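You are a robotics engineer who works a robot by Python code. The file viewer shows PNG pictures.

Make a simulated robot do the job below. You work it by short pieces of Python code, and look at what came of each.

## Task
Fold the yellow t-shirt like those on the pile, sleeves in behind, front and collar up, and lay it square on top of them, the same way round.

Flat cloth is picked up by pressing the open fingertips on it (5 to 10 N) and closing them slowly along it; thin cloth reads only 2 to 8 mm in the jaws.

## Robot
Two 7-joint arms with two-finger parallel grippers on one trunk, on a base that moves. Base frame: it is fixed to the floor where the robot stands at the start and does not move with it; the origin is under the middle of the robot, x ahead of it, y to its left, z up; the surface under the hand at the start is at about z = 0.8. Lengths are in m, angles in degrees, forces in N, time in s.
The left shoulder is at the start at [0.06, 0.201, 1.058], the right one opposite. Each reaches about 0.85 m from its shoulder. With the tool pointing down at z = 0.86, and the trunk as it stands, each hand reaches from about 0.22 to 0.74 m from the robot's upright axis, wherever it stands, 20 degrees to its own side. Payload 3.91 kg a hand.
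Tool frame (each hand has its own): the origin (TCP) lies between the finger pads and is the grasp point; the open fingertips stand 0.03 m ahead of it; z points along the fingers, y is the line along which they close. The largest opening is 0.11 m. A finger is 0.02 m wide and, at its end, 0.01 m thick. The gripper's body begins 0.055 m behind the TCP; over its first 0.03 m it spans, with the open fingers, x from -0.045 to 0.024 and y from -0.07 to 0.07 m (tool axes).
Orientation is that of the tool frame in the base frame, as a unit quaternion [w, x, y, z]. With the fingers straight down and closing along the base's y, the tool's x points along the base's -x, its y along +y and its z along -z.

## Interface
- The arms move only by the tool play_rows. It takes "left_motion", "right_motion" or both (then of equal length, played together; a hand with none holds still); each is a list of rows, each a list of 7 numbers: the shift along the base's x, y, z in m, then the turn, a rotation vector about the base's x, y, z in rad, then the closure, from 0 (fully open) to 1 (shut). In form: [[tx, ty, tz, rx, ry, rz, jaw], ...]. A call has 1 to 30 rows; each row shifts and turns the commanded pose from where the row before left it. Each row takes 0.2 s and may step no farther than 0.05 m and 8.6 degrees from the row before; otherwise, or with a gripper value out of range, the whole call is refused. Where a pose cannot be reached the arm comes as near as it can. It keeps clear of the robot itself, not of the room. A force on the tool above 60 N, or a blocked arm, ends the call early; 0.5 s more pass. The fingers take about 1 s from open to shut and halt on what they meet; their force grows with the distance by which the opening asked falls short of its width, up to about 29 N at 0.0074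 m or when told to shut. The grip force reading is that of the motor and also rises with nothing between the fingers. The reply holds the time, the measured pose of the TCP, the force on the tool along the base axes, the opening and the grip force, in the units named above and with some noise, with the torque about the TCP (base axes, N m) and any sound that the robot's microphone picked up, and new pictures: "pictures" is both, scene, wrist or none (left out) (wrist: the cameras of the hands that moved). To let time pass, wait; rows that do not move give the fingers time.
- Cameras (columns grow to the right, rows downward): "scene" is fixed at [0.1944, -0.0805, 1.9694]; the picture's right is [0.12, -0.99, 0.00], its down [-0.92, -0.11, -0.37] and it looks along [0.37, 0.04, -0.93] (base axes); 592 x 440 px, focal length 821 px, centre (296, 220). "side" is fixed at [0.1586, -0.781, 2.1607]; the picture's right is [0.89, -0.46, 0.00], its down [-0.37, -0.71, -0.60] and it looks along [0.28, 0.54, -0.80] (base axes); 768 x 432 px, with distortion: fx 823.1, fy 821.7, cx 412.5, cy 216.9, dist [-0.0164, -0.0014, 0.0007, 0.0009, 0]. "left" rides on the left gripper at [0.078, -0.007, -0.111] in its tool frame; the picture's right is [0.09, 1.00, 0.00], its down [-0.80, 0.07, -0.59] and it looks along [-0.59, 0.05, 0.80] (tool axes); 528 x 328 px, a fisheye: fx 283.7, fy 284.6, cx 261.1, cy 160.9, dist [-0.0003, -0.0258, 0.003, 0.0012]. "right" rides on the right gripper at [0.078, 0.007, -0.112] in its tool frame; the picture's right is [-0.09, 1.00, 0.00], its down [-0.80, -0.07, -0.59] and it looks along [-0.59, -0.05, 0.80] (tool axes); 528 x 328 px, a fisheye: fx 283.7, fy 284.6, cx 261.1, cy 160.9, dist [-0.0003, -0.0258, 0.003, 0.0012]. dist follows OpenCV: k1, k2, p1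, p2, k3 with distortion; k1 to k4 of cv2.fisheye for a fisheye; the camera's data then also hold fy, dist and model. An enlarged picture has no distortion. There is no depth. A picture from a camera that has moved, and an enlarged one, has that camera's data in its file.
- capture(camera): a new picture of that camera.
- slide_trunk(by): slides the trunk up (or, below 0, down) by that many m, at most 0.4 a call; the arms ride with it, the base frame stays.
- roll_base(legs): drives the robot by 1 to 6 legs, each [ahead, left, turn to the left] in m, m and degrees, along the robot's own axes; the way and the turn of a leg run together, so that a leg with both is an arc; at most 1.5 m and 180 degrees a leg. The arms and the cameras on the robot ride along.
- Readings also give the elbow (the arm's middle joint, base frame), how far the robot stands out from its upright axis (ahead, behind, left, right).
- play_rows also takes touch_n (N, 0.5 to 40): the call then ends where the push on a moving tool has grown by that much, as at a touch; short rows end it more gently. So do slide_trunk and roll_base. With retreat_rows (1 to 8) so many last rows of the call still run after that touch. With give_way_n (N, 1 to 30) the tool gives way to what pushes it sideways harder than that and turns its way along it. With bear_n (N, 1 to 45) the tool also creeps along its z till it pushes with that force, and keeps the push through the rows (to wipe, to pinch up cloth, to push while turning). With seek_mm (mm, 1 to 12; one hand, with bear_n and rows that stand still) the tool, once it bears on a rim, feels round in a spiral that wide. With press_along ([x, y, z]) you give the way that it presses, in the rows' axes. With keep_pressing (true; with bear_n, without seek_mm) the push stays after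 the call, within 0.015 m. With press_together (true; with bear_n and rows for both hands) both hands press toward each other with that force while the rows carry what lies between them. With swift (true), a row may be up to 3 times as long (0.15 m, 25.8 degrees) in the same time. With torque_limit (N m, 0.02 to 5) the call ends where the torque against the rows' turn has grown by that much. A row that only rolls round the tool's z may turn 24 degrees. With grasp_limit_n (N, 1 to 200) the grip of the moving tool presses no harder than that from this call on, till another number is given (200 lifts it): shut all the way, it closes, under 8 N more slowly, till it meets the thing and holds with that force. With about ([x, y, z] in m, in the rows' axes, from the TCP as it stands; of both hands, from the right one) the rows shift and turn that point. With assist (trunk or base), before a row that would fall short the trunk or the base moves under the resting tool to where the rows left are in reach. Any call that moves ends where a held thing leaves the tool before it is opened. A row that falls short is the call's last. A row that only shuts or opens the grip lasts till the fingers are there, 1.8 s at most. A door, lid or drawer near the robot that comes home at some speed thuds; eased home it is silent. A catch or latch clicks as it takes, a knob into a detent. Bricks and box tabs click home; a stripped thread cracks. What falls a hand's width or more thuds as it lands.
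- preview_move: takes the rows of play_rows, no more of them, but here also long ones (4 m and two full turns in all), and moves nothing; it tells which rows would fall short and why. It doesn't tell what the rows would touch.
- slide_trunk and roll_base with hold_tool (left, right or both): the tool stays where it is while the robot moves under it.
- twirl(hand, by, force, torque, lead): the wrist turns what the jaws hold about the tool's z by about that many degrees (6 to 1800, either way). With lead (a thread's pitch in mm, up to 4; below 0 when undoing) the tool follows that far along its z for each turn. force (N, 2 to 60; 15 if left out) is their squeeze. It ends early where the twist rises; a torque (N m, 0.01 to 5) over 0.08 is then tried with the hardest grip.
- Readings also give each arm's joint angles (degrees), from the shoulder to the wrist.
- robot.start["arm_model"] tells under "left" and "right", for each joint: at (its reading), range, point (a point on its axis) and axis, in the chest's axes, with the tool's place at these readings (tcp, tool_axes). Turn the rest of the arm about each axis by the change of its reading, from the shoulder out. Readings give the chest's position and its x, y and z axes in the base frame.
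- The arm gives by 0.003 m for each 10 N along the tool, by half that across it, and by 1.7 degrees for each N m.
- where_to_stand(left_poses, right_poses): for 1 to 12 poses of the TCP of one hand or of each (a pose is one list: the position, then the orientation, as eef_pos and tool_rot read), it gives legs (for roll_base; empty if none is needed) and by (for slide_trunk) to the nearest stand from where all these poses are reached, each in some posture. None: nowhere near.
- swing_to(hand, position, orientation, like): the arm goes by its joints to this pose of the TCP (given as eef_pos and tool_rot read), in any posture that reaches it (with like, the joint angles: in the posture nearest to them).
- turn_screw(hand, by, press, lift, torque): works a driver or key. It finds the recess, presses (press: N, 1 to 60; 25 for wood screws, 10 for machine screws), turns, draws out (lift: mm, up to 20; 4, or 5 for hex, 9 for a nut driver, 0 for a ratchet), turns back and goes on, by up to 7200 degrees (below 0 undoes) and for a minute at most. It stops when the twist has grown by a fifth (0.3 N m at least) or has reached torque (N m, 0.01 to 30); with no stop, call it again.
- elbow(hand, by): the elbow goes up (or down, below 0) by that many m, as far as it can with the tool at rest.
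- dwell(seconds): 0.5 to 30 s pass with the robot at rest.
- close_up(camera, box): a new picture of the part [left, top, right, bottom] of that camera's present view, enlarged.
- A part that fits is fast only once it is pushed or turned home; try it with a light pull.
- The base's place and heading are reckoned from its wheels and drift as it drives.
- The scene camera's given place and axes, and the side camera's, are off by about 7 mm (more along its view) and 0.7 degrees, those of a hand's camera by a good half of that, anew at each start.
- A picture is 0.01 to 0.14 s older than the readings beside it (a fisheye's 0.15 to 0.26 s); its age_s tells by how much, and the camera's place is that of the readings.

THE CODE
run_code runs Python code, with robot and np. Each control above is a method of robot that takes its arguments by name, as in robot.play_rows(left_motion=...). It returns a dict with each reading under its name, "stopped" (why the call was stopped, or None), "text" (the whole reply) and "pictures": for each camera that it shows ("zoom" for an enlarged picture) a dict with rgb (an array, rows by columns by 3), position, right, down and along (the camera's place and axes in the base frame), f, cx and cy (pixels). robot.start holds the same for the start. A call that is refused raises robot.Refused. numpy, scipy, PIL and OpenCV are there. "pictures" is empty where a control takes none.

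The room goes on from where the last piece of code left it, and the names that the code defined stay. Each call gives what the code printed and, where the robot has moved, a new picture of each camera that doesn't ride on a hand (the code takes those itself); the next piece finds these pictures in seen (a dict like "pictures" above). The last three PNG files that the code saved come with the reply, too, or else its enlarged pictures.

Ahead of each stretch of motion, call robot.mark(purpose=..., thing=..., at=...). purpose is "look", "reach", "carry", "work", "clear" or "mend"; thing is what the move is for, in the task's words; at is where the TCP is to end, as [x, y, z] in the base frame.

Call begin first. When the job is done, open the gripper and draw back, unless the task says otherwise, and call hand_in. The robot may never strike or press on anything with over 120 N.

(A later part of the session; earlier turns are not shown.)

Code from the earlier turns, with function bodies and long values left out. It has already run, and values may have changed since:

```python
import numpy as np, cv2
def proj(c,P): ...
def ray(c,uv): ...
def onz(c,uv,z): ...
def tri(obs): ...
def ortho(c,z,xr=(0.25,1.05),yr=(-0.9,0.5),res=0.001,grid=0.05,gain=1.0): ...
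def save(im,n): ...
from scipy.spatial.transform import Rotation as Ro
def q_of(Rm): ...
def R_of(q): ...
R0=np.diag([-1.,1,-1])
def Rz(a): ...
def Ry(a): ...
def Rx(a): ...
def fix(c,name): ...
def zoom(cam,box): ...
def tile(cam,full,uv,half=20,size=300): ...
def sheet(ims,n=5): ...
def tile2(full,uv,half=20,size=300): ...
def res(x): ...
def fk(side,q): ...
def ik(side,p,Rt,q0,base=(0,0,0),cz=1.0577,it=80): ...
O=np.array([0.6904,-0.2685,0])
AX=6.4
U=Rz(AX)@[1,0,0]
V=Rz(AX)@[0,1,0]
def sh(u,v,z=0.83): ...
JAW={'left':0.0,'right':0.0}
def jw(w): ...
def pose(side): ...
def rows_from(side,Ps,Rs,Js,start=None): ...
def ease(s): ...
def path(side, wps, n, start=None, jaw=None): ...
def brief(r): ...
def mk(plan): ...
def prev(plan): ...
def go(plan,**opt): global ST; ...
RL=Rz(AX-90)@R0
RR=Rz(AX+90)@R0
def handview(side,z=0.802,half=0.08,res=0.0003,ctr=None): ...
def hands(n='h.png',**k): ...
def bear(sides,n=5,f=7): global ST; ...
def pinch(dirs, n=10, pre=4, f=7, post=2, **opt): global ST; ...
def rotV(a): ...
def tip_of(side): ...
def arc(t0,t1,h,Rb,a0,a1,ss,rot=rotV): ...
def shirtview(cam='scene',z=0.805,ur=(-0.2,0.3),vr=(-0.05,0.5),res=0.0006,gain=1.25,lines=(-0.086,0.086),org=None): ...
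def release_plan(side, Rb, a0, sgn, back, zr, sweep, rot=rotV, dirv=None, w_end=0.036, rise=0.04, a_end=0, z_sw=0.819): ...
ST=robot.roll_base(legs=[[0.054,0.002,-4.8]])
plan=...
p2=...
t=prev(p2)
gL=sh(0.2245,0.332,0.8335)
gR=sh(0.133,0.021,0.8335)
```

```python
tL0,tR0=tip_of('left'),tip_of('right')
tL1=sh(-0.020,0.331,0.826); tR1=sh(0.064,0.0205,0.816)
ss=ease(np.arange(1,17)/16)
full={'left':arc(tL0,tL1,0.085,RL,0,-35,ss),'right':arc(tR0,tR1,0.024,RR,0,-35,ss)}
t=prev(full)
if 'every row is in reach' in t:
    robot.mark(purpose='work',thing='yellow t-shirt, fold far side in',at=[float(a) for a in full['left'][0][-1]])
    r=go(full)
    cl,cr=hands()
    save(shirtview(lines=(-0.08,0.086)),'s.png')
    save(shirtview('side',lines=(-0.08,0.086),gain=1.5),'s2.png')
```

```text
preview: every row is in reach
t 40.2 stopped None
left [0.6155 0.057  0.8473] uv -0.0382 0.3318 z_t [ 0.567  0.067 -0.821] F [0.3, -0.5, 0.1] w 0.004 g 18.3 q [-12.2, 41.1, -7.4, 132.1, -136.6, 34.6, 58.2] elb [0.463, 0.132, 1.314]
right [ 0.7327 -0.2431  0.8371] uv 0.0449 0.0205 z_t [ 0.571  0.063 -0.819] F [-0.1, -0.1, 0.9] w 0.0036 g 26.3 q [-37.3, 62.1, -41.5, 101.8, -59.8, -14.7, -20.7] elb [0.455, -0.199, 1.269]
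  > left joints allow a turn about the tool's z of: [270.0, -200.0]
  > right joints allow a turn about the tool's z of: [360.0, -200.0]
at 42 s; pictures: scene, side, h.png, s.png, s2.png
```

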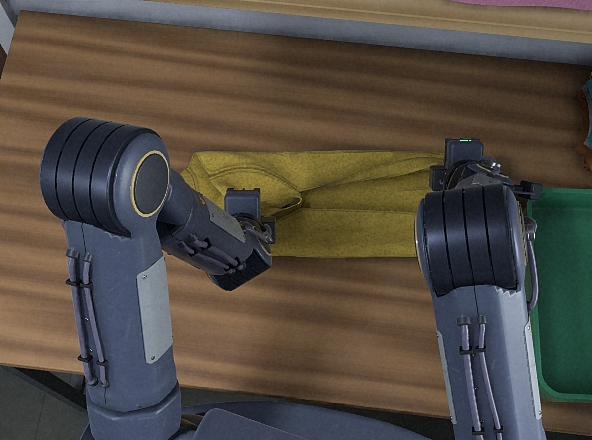

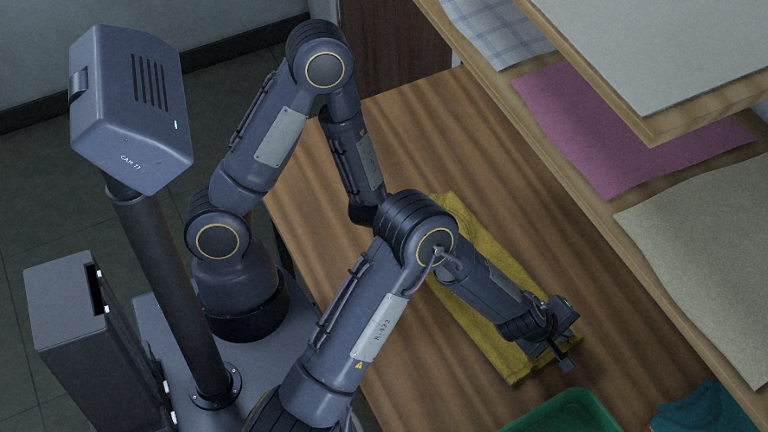

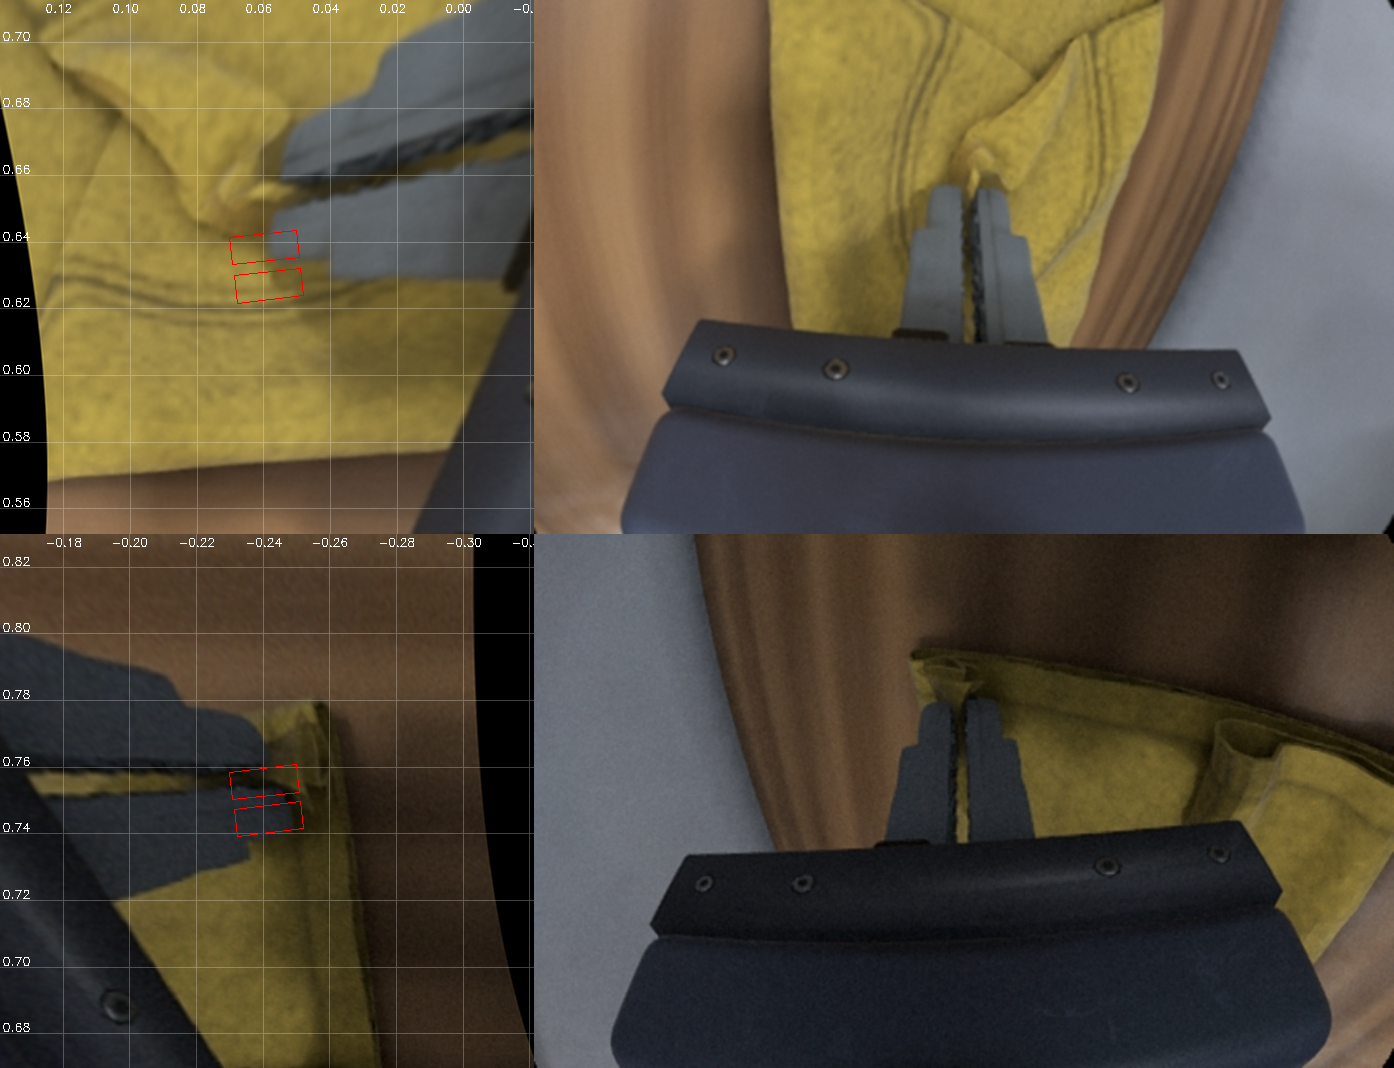

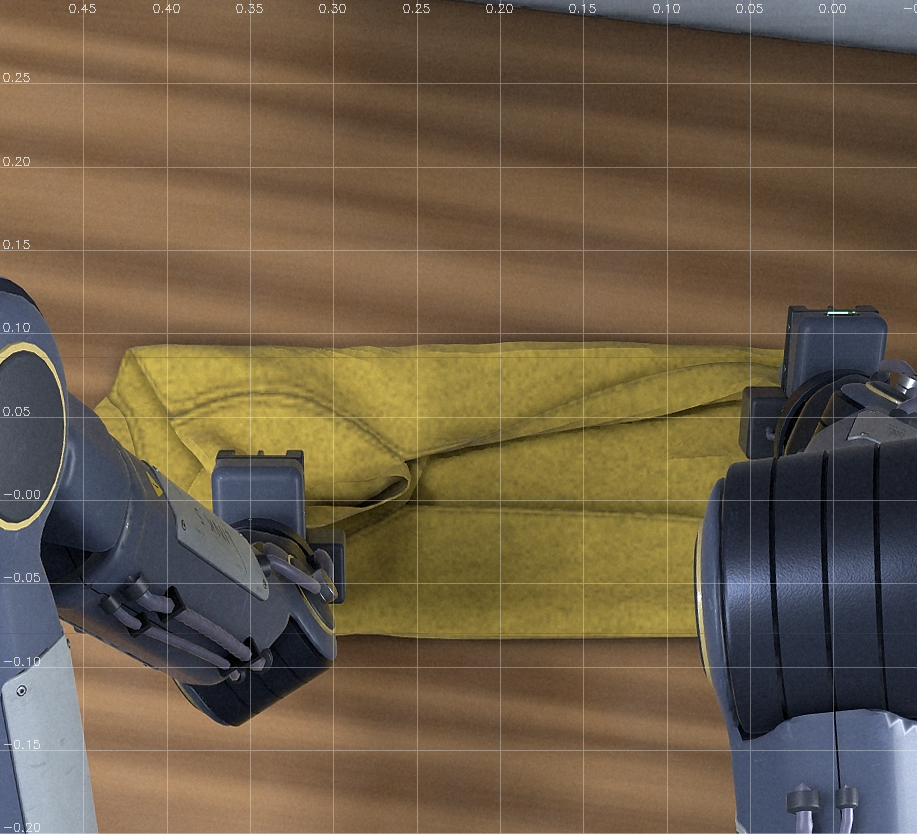

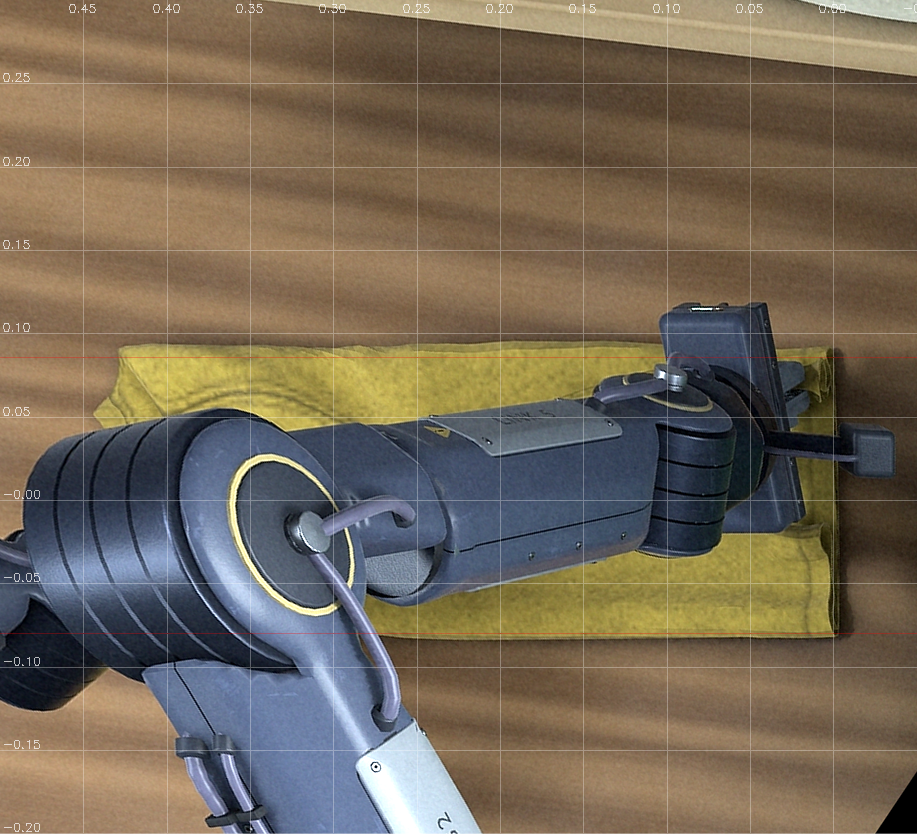

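```python
plan={'left':release_plan('left',RL,-35,-1,-0.008,0.833,0.046,w_end=0.036,z_sw=0.827),'right':release_plan('right',RR,-35,-1,-0.010,0.823,0.046,z_sw=0.816,rise=0.043)}
t=prev(plan)
if 'every row is in reach' in t:
    robot.mark(purpose='clear',thing='yellow t-shirt, far flap',at=[float(a) for a in plan['left'][0][-1]])
    r=go(plan)
    cl,cr=hands(half=0.12,res=0.00045,z=0.808)
    save(shirtview(lines=(-0.08,0.086),ur=(-0.15,0.15)),'s.png')
    save(shirtview('side',lines=(-0.08,0.086),gain=1.5,ur=(-0.15,0.15)),'s2.png')
```

```text
preview: every row is in reach
t 46.2 stopped None
left [0.5452 0.0498 0.8971] uv -0.1088 0.3325 z_t [ 0.003  0.003 -1.   ] F [0.0, 0.0, -0.1] w 0.0359 g 0.1 q [-4.1, 26.7, 5.4, 123.6, -37.5, 39.0, -38.2] elb [0.403, 0.188, 1.345]
right [ 0.6607 -0.2524  0.8888] uv -0.0277 0.0193 z_t [ 0.    -0.003 -1.   ] F [0.1, -0.1, 0.1] w 0.0357 g 0.1 q [0.8, 47.0, 17.7, 91.6, -41.0, 55.2, -61.9] elb [0.447, -0.397, 1.273]
  > left joints allow a turn about the tool's z of: [150.0, -300.0]
  > right joints allow a turn about the tool's z of: [300.0, -120.0]
at 46 s; pictures: scene, side, h.png, s.png, s2.png
```

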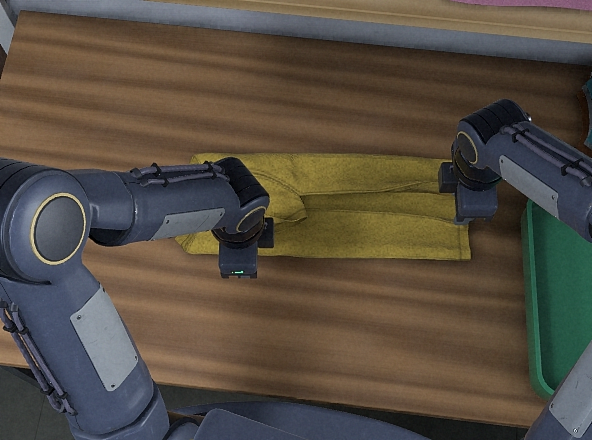

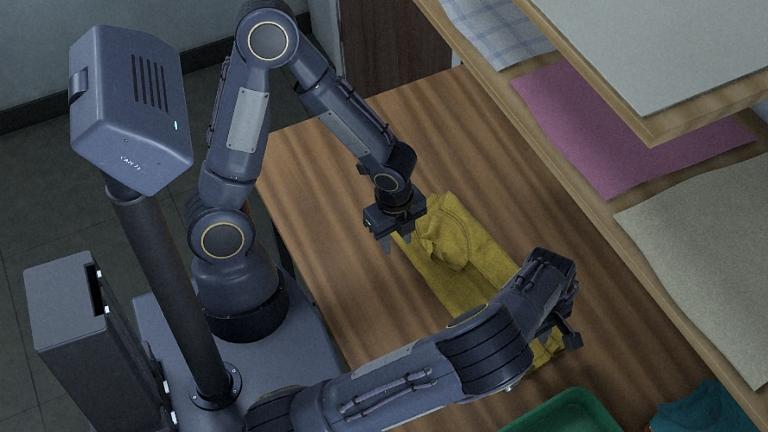

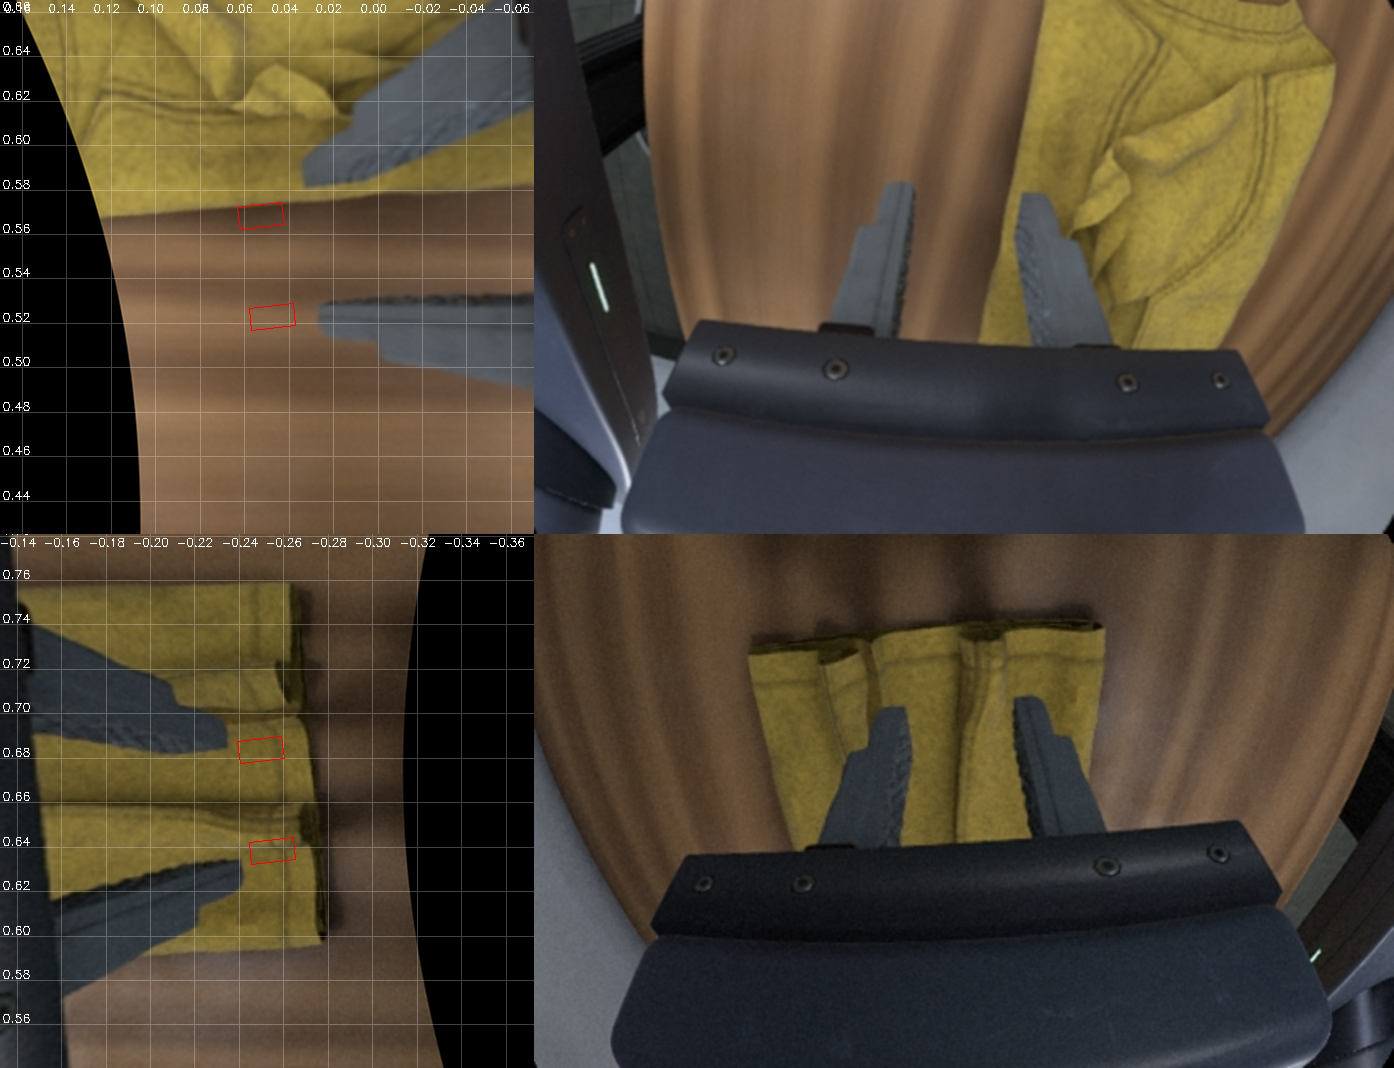

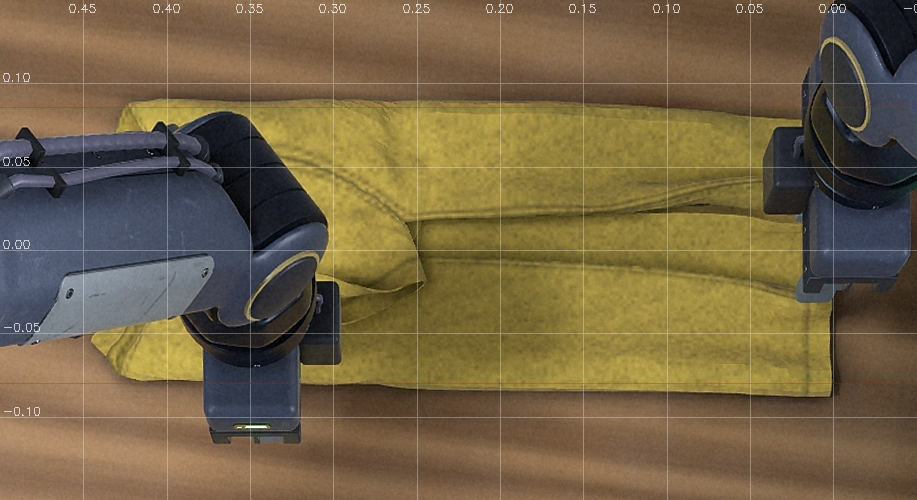

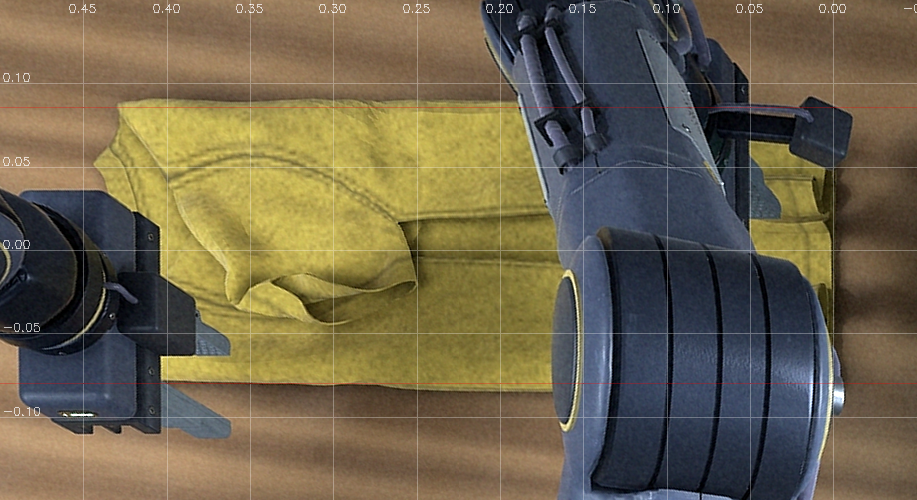

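```python
zz=zoom('side',[375,180,505,280]); save(np.clip(zz['rgb']*1.4,0,255).astype(np.uint8),'z1.png')
zz=zoom('side',[480,315,600,400]); save(np.clip(zz['rgb']*1.6,0,255).astype(np.uint8),'z2.png')
def rotU(a): return Ro.from_rotvec(-U*np.radians(a)).as_matrix()   # a>0: top leans toward +V
RLh=Rz(AX-180)@R0; RRh=rotV(-22)@Rz(AX)@R0
def tcp(tip,Rm): return np.array(tip)-0.03*Rm[:,2]
W0=0.042
hL=tcp(sh(0.056,0.028,0.835),RLh); hR=tcp(sh(-0.060,0.028,0.838),RRh)
pL,_=pose('left'); pR,_=pose('right')
plan={'left':path('left',[(0.35,pL+(hL-pL)*0.4+[0.03,0.02,0.025],Rz(AX-90-36)@R0,jw(W0)),(0.85,hL+[0,0.02,0.025],Rz(AX-174)@R0,jw(W0)),(1,hL,RLh,jw(W0))],17),
      'right':path('right',[(0.85,hR+[0,0,0.015],RRh,jw(W0)),(1,hR,RRh,jw(W0))],17)}
t=prev(plan)
base=(0.1695,-0.0879,-5.0)
def segd(a0,a1,b0,b1):
    s=np.linspace(0,1,25)[:,None]; A=a0+(a1-a0)*s; B=b0+(b1-b0)*s
    return np.linalg.norm(A[:,None]-B[None],axis=2).min()
def sim(plan,base,every=2,q=None):
    q=q or {s:ST[s+'_joint angles'] for s in plan}
    for k in range(len(plan['left'][0])):
        o={}
        for s in plan:
            q[s],e,pts=ik(s,plan[s][0][k],plan[s][1][k],q[s],base); o[s]=(pts,e)
        if k%every==0 or k==len(plan['left'][0])-1:
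            sg={s:[(o[s][0][1],o[s][0][3]),(o[s][0][3],o[s][0][5]),(o[s][0][5],plan[s][0][k]-0.06*plan[s][1][k][:,2])] for s in plan}
            d=min(segd(*a,*b) for a in sg['left'] for b in sg['right'])
            print(k,'gap %.3f'%d,*[(s[0],q[s].round(0).tolist(),'e %.3f'%o[s][1],'elb',o[s][0][3].round(2).tolist(),'wr',o[s][0][5].round(2).tolist()) for s in plan])
    return q
qq=sim(plan,base,4)
ss=ease(np.arange(1,21)/20)
fold={'left':arc(sh(0.056,0.046,0.803),sh(0.064,0.38,0.834),0.125,RLh,0,35,ss,rotU),'right':arc(sh(-0.06,0.046,0.806),sh(-0.052,0.38,0.837),0.125,RRh,0,35,ss,rotU)}
qq=sim(fold,base,4,qq)
```

```text
preview: every row is in reach
0 gap 0.312 ('l', [-4.0, 28.0, 7.0, 121.0, -37.0, 40.0, -41.0], 'e 0.000', 'elb', [0.41, 0.19, 1.34], 'wr', [0.56, 0.04, 1.1]) ('r', [1.0, 47.0, 17.0, 93.0, -41.0, 54.0, -59.0], 'e 0.000', 'elb', [0.45, -0.4, 1.28], 'wr', [0.66, -0.25, 1.09])
4 gap 0.243 ('l', [-4.0, 39.0, 14.0, 103.0, -37.0, 51.0, -61.0], 'e 0.000', 'elb', [0.46, 0.16, 1.31], 'wr', [0.63, -0.01, 1.11]) ('r', [-0.0, 42.0, 13.0, 101.0, -38.0, 42.0, -37.0], 'e 0.000', 'elb', [0.43, -0.4, 1.3], 'wr', [0.62, -0.27, 1.09])
8 gap 0.171 ('l', [-9.0, 56.0, 21.0, 77.0, -41.0, 64.0, -87.0], 'e 0.000', 'elb', [0.52, 0.11, 1.25], 'wr', [0.7, -0.11, 1.11]) ('r', [-9.0, 37.0, 1.0, 112.0, -38.0, 25.0, -4.0], 'e 0.000', 'elb', [0.4, -0.37, 1.32], 'wr', [0.57, -0.27, 1.08])
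12 gap 0.154 ('l', [-17.0, 74.0, 26.0, 49.0, -44.0, 75.0, -115.0], 'e 0.000', 'elb', [0.55, 0.02, 1.18], 'wr', [0.74, -0.21, 1.1]) ('r', [-28.0, 38.0, -21.0, 118.0, -36.0, 10.0, 30.0], 'e 0.000', 'elb', [0.39, -0.31, 1.34], 'wr', [0.54, -0.26, 1.07])
16 gap 0.150 ('l', [-19.0, 80.0, 26.0, 43.0, -46.0, 75.0, -123.0], 'e 0.000', 'elb', [0.55, -0.0, 1.15], 'wr', [0.74, -0.23, 1.07]) ('r', [-31.0, 42.0, -25.0, 119.0, -35.0, 5.0, 34.0], 'e 0.000', 'elb', [0.4, -0.29, 1.33], 'wr', [0.54, -0.26, 1.06])
0 gap 0.150 ('l', [-15.0, 78.0, 26.0, 51.0, -47.0, 70.0, -122.0], 'e 0.000', 'elb', [0.56, 0.02, 1.15], 'wr', [0.74, -0.21, 1.05]) ('r', [-37.0, 48.0, -29.0, 118.0, -34.0, 2.0, 38.0], 'e 0.000', 'elb', [0.41, -0.25, 1.32], 'wr', [0.54, -0.23, 1.04])
4 gap 0.150 ('l', [-8.0, 65.0, 30.0, 64.0, -44.0, 67.0, -124.0], 'e 0.000', 'elb', [0.55, 0.09, 1.21], 'wr', [0.73, -0.14, 1.12]) ('r', [-52.0, 42.0, -31.0, 115.0, -31.0, 19.0, 42.0], 'e 0.000', 'elb', [0.36, -0.22, 1.35], 'wr', [0.53, -0.17, 1.1])
8 gap 0.150 ('l', [8.0, 50.0, 37.0, 78.0, -38.0, 63.0, -133.0], 'e 0.000', 'elb', [0.51, 0.2, 1.25], 'wr', [0.72, -0.02, 1.17]) ('r', [-67.0, 47.0, -29.0, 102.0, -28.0, 41.0, 48.0], 'e 0.000', 'elb', [0.32, -0.17, 1.35], 'wr', [0.52, -0.04, 1.15])
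12 gap 0.149 ('l', [31.0, 44.0, 44.0, 87.0, -30.0, 57.0, -150.0], 'e 0.000', 'elb', [0.46, 0.29, 1.25], 'wr', [0.71, 0.12, 1.15]) ('r', [-73.0, 63.0, -25.0, 81.0, -24.0, 59.0, 53.0], 'e 0.000', 'elb', [0.32, -0.08, 1.3], 'wr', [0.51, 0.09, 1.13])
16 gap 0.140 ('l', [46.0, 49.0, 47.0, 88.0, -27.0, 53.0, -166.0], 'e 0.000', 'elb', [0.44, 0.34, 1.2], 'wr', [0.7, 0.22, 1.07]) ('r', [-74.0, 81.0, -23.0, 61.0, -23.0, 70.0, 55.0], 'e 0.000', 'elb', [0.32, -0.02, 1.22], 'wr', [0.5, 0.19, 1.06])
19 gap 0.133 ('l', [53.0, 56.0, 50.0, 86.0, -31.0, 52.0, -170.0], 'e 0.000', 'elb', [0.44, 0.37, 1.16], 'wr', [0.7, 0.25, 1.03]) ('r', [-74.0, 90.0, -23.0, 51.0, -23.0, 75.0, 56.0], 'e 0.000', 'elb', [0.33, 0.0, 1.17], 'wr', [0.49, 0.22, 1.02])
at 46 s; pictures: scene, side, z1.png, z2.png
```

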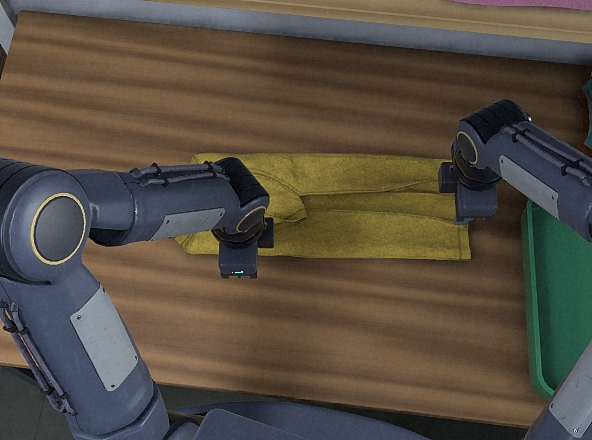

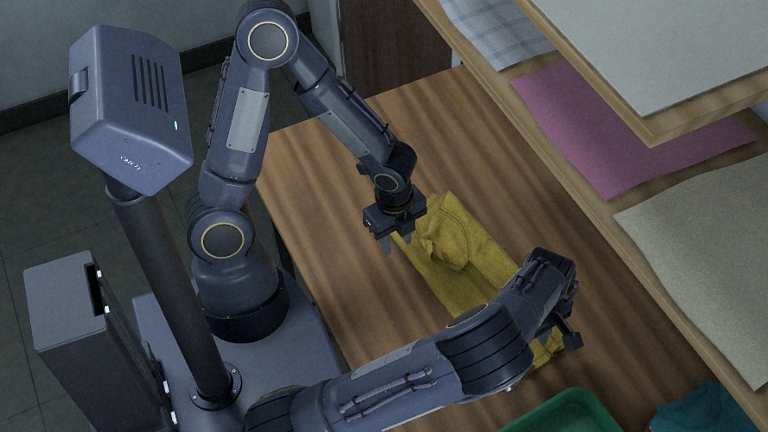

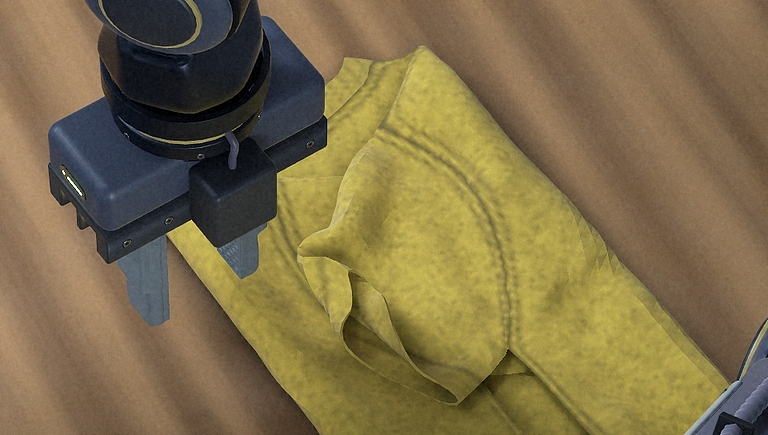

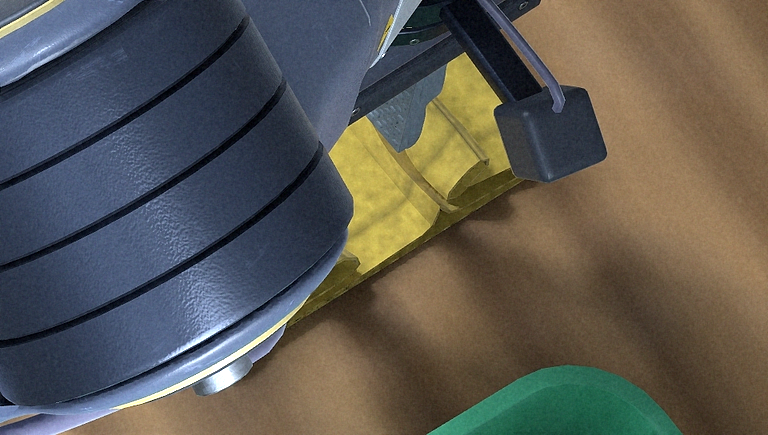

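```python
zc=fix(zoom('side',[375,180,505,280]),'side')
def hp(x,y): return ((x-534)/1.628,(y%534)/1.628)
for a,b in [((298,250),(1116,153)),((345,341),(1084,228)),((380,130),(1262,75)),((421,46),(1334,64)),((460,403),(1116,303))]:
    p,e=tri([(zc,a),(cl,hp(*b))]); print(p.round(3),round((p-O)@U,3),round((p-O)@V,3),e)
RLh=rotV(4)@Rz(AX)@R0; RRh=rotV(-24)@Rz(AX)@R0
hL=tcp(sh(0.057,0.028,0.835),RLh); hR=tcp(sh(-0.060,0.028,0.838),RRh)
plan={'left':path('left',[(0.35,pL+(hL-pL)*0.4+[0.03,0.02,0.025],Rz(AX-90+36)@R0,jw(W0)),(0.85,hL+[0,0.02,0.025],rotV(3)@Rz(AX-6)@R0,jw(W0)),(1,hL,RLh,jw(W0))],17),
      'right':path('right',[(0.85,hR+[0,0,0.015],RRh,jw(W0)),(1,hR,RRh,jw(W0))],17)}
t=prev(plan)
fold={'left':arc(sh(0.056,0.046,0.803),sh(0.064,0.38,0.834),0.125,RLh,0,35,ss,rotU),'right':arc(sh(-0.06,0.046,0.806),sh(-0.052,0.38,0.837),0.125,RRh,0,35,ss,rotU)}
def cat(*ps): return {s:(np.vstack([p[s][0] for p in ps]),np.concatenate([p[s][1] for p in ps]),sum([list(p[s][2]) for p in ps],[])) for s in ps[0]}
def sub(p,idx): return {s:tuple(np.array(a)[idx] for a in p[s]) for s in p}
def prevlong(p):
    t=robot.preview_move(**{s+'_motion':rows_from(s,*p[s]) for s in p})['text']; print('preview:',t); return t
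prevlong(cat(sub(plan,slice(0,17,2)),fold))
```

```text
[0.611 0.071 0.83 ] -0.041 0.346 [array([ 1. , -0.7]), array([-0.6, -0.2])]
[0.613 0.025 0.817] -0.045 0.3 [array([ 4.7, -3.7]), array([-3.1, -0.9])]
[0.685 0.129 0.809] 0.039 0.395 [array([ 0.4, -0.4]), array([-0.2, -0. ])]
[0.721 0.155 0.822] 0.078 0.417 [array([-0.1,  1.3]), array([ 0.7, -0.1])]
[ 0.649 -0.023  0.811] -0.014 0.248 [array([ 10.7, -10.9]), array([-6.7, -1.8])]
preview: every row is in reach
preview: every row is in reach
at 46 s; pictures: scene, side, 142_zoom.png
```

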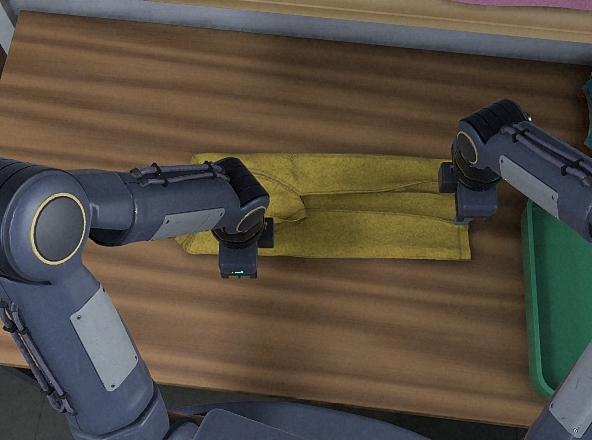

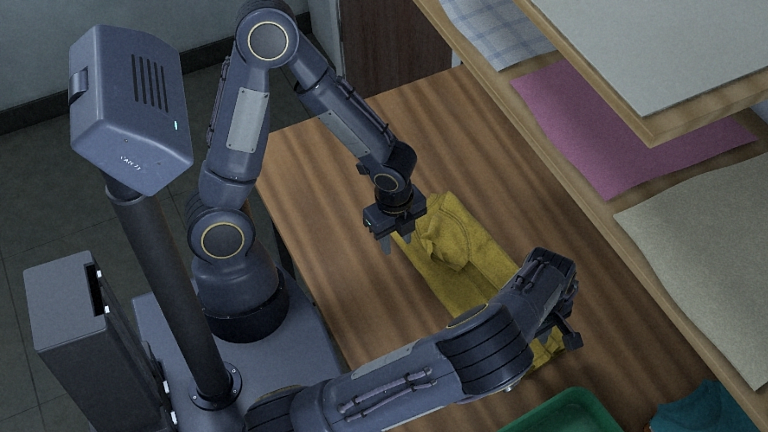

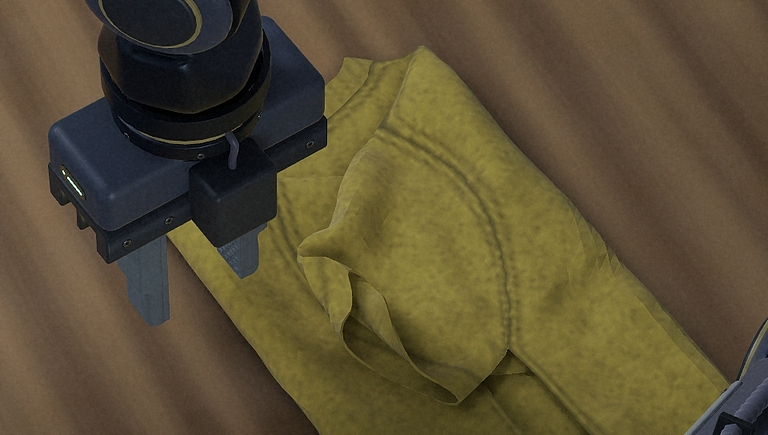

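```python
robot.mark(purpose='reach',thing='yellow t-shirt, hem',at=[float(a) for a in tcp(sh(0.057,0.028,0.804),RLh)])
r=go(plan); cl,cr=hands(z=0.806)
save(shirtview(lines=(-0.08,0.086),ur=(-0.15,0.15)),'s.png')
save(shirtview('side',lines=(-0.08,0.086),gain=1.5,ur=(-0.15,0.15)),'s2.png')
```

```text
t 50.6 stopped None
left [ 0.7462 -0.235   0.8644] uv 0.0592 0.0271 z_t [-0.067 -0.012 -0.998] F [-0.1, 0.2, -0.2] w 0.042 g 0.1 q [-29.1, 80.6, -5.7, 37.0, -9.9, 74.9, 43.0] elb [0.522, -0.051, 1.165]
right [ 0.6153 -0.2475  0.866 ] uv -0.0723 0.0292 z_t [ 0.407  0.049 -0.912] F [0.1, -0.3, 0.3] w 0.0428 g 0.0 q [-34.3, 42.3, -28.8, 120.5, -31.4, 0.9, 30.9] elb [0.399, -0.275, 1.337]
  > left joints allow a turn about the tool's z of: [220.0, -140.0]
  > right joints allow a turn about the tool's z of: [250.0, -250.0]
at 51 s; pictures: scene, side, h.png, s.png, s2.png
```

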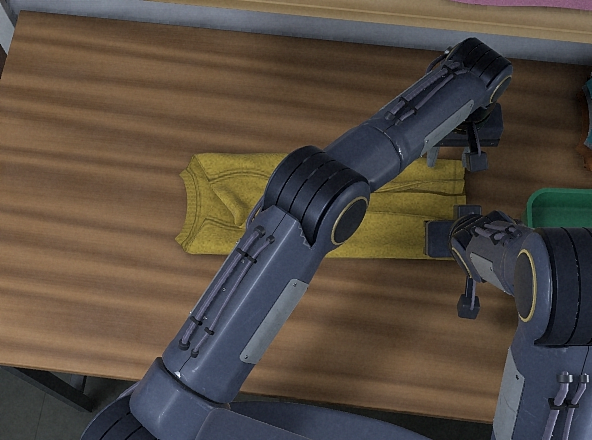

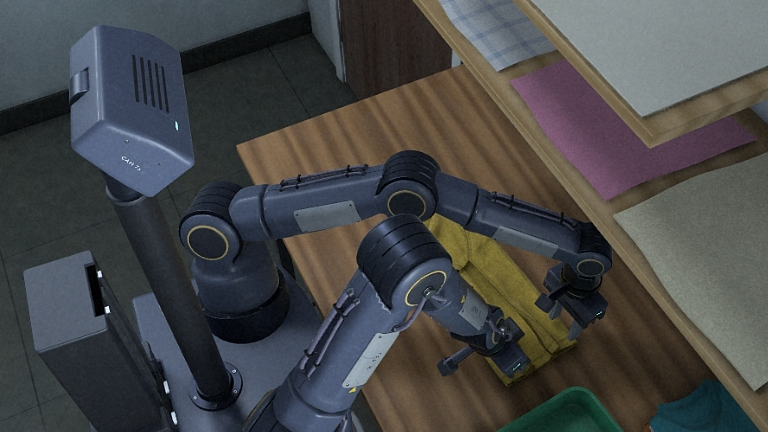

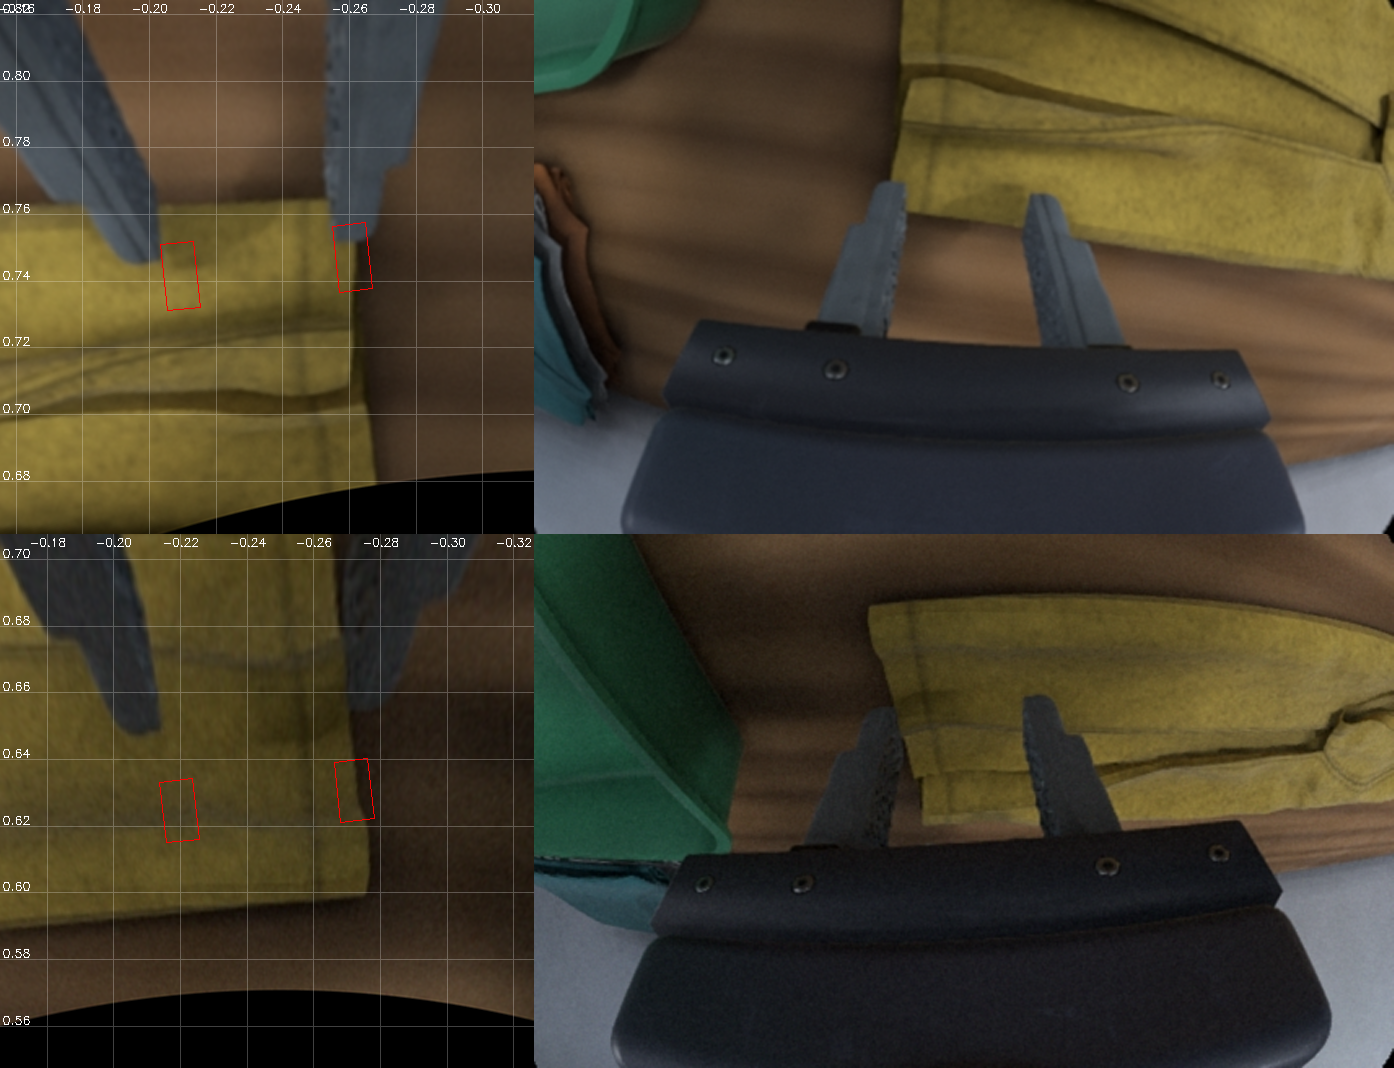

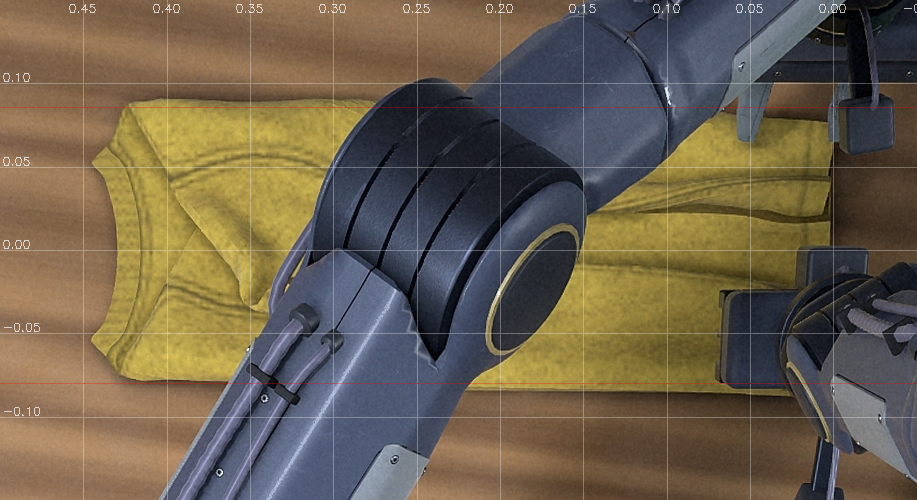

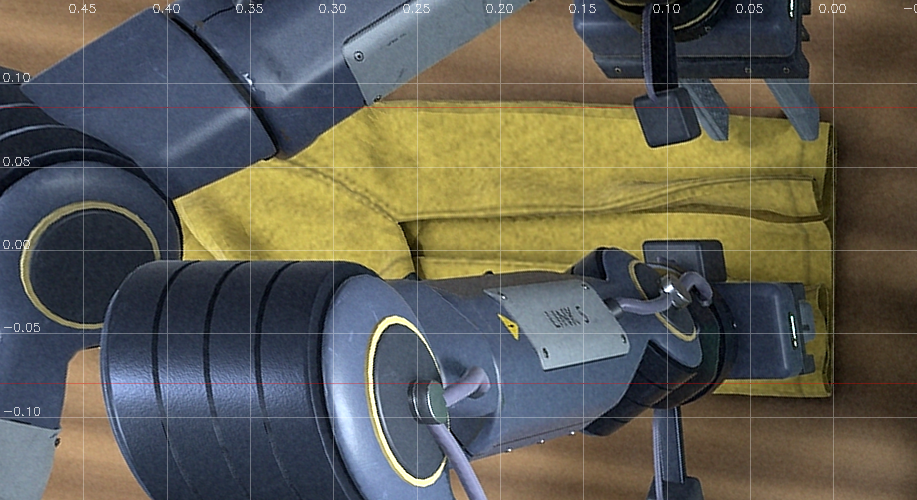

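```python
gL=tcp(sh(0.057,0.030,0.8065),RLh); gR=tcp(sh(-0.057,0.030,0.8105),RRh)
r=go({'left':path('left',[(1,gL,RLh,JAW['left'])],3),'right':path('right',[(1,gR,RRh,JAW['right'])],3)})
try: pinch({'left':V*0.018,'right':V*0.018},pre=4,f=8,press_along=[0,0,-1])
except robot.Refused as e:
    print('refused',e); JAW['left']=JAW['right']=jw(W0); pinch({'left':V*0.018,'right':V*0.018},pre=4,f=8)
cl,cr=hands(z=0.806)
save(shirtview(lines=(-0.08,0.086),ur=(-0.15,0.15)),'s.png')
zz=zoom('side',[480,300,620,400]); save(np.clip(zz['rgb']*1.6,0,255).astype(np.uint8),'z2.png')
```

```text
t 52.0 stopped None
left [ 0.7459 -0.2321  0.8366] uv 0.0592 0.03 z_t [-0.068  0.    -0.998] F [0.1, 0.0, 1.0] w 0.042 g 0.1 q [-28.4, 83.0, -6.0, 37.2, -10.1, 72.6, 43.0] elb [0.526, -0.053, 1.151]
right [ 0.6182 -0.2468  0.8376] uv -0.0693 0.0296 z_t [ 0.405  0.047 -0.913] F [0.1, -0.4, 0.7] w 0.0416 g 0.2 q [-33.8, 48.3, -30.0, 119.4, -30.0, -3.8, 31.5] elb [0.422, -0.257, 1.318]
  > left joints allow a turn about the tool's z of: [220.0, -140.0]
  > right joints allow a turn about the tool's z of: [260.0, -270.0]
t 55.8 stopped None
left [ 0.7444 -0.2184  0.8341] uv 0.0592 0.0438 z_t [-0.063 -0.012 -0.998] F [0.0, -2.5, 7.9] w 0.0067 g 12.8 q [-27.4, 80.5, -6.1, 42.3, -10.1, 69.3, 42.3] elb [0.527, -0.043, 1.163]
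right [ 0.6171 -0.2314  0.8353] uv -0.0687 0.045 z_t [ 0.407  0.04  -0.913] F [0.2, -2.5, 7.9] w 0.0067 g 15.8 q [-37.4, 50.4, -31.1, 119.1, -27.8, -4.1, 32.7] elb [0.421, -0.237, 1.315]
  > left joints allow a turn about the tool's z of: [230.0, -140.0]
  > right joints allow a turn about the tool's z of: [260.0, -240.0]
at 56 s; pictures: scene, side, h.png, s.png, z2.png
```

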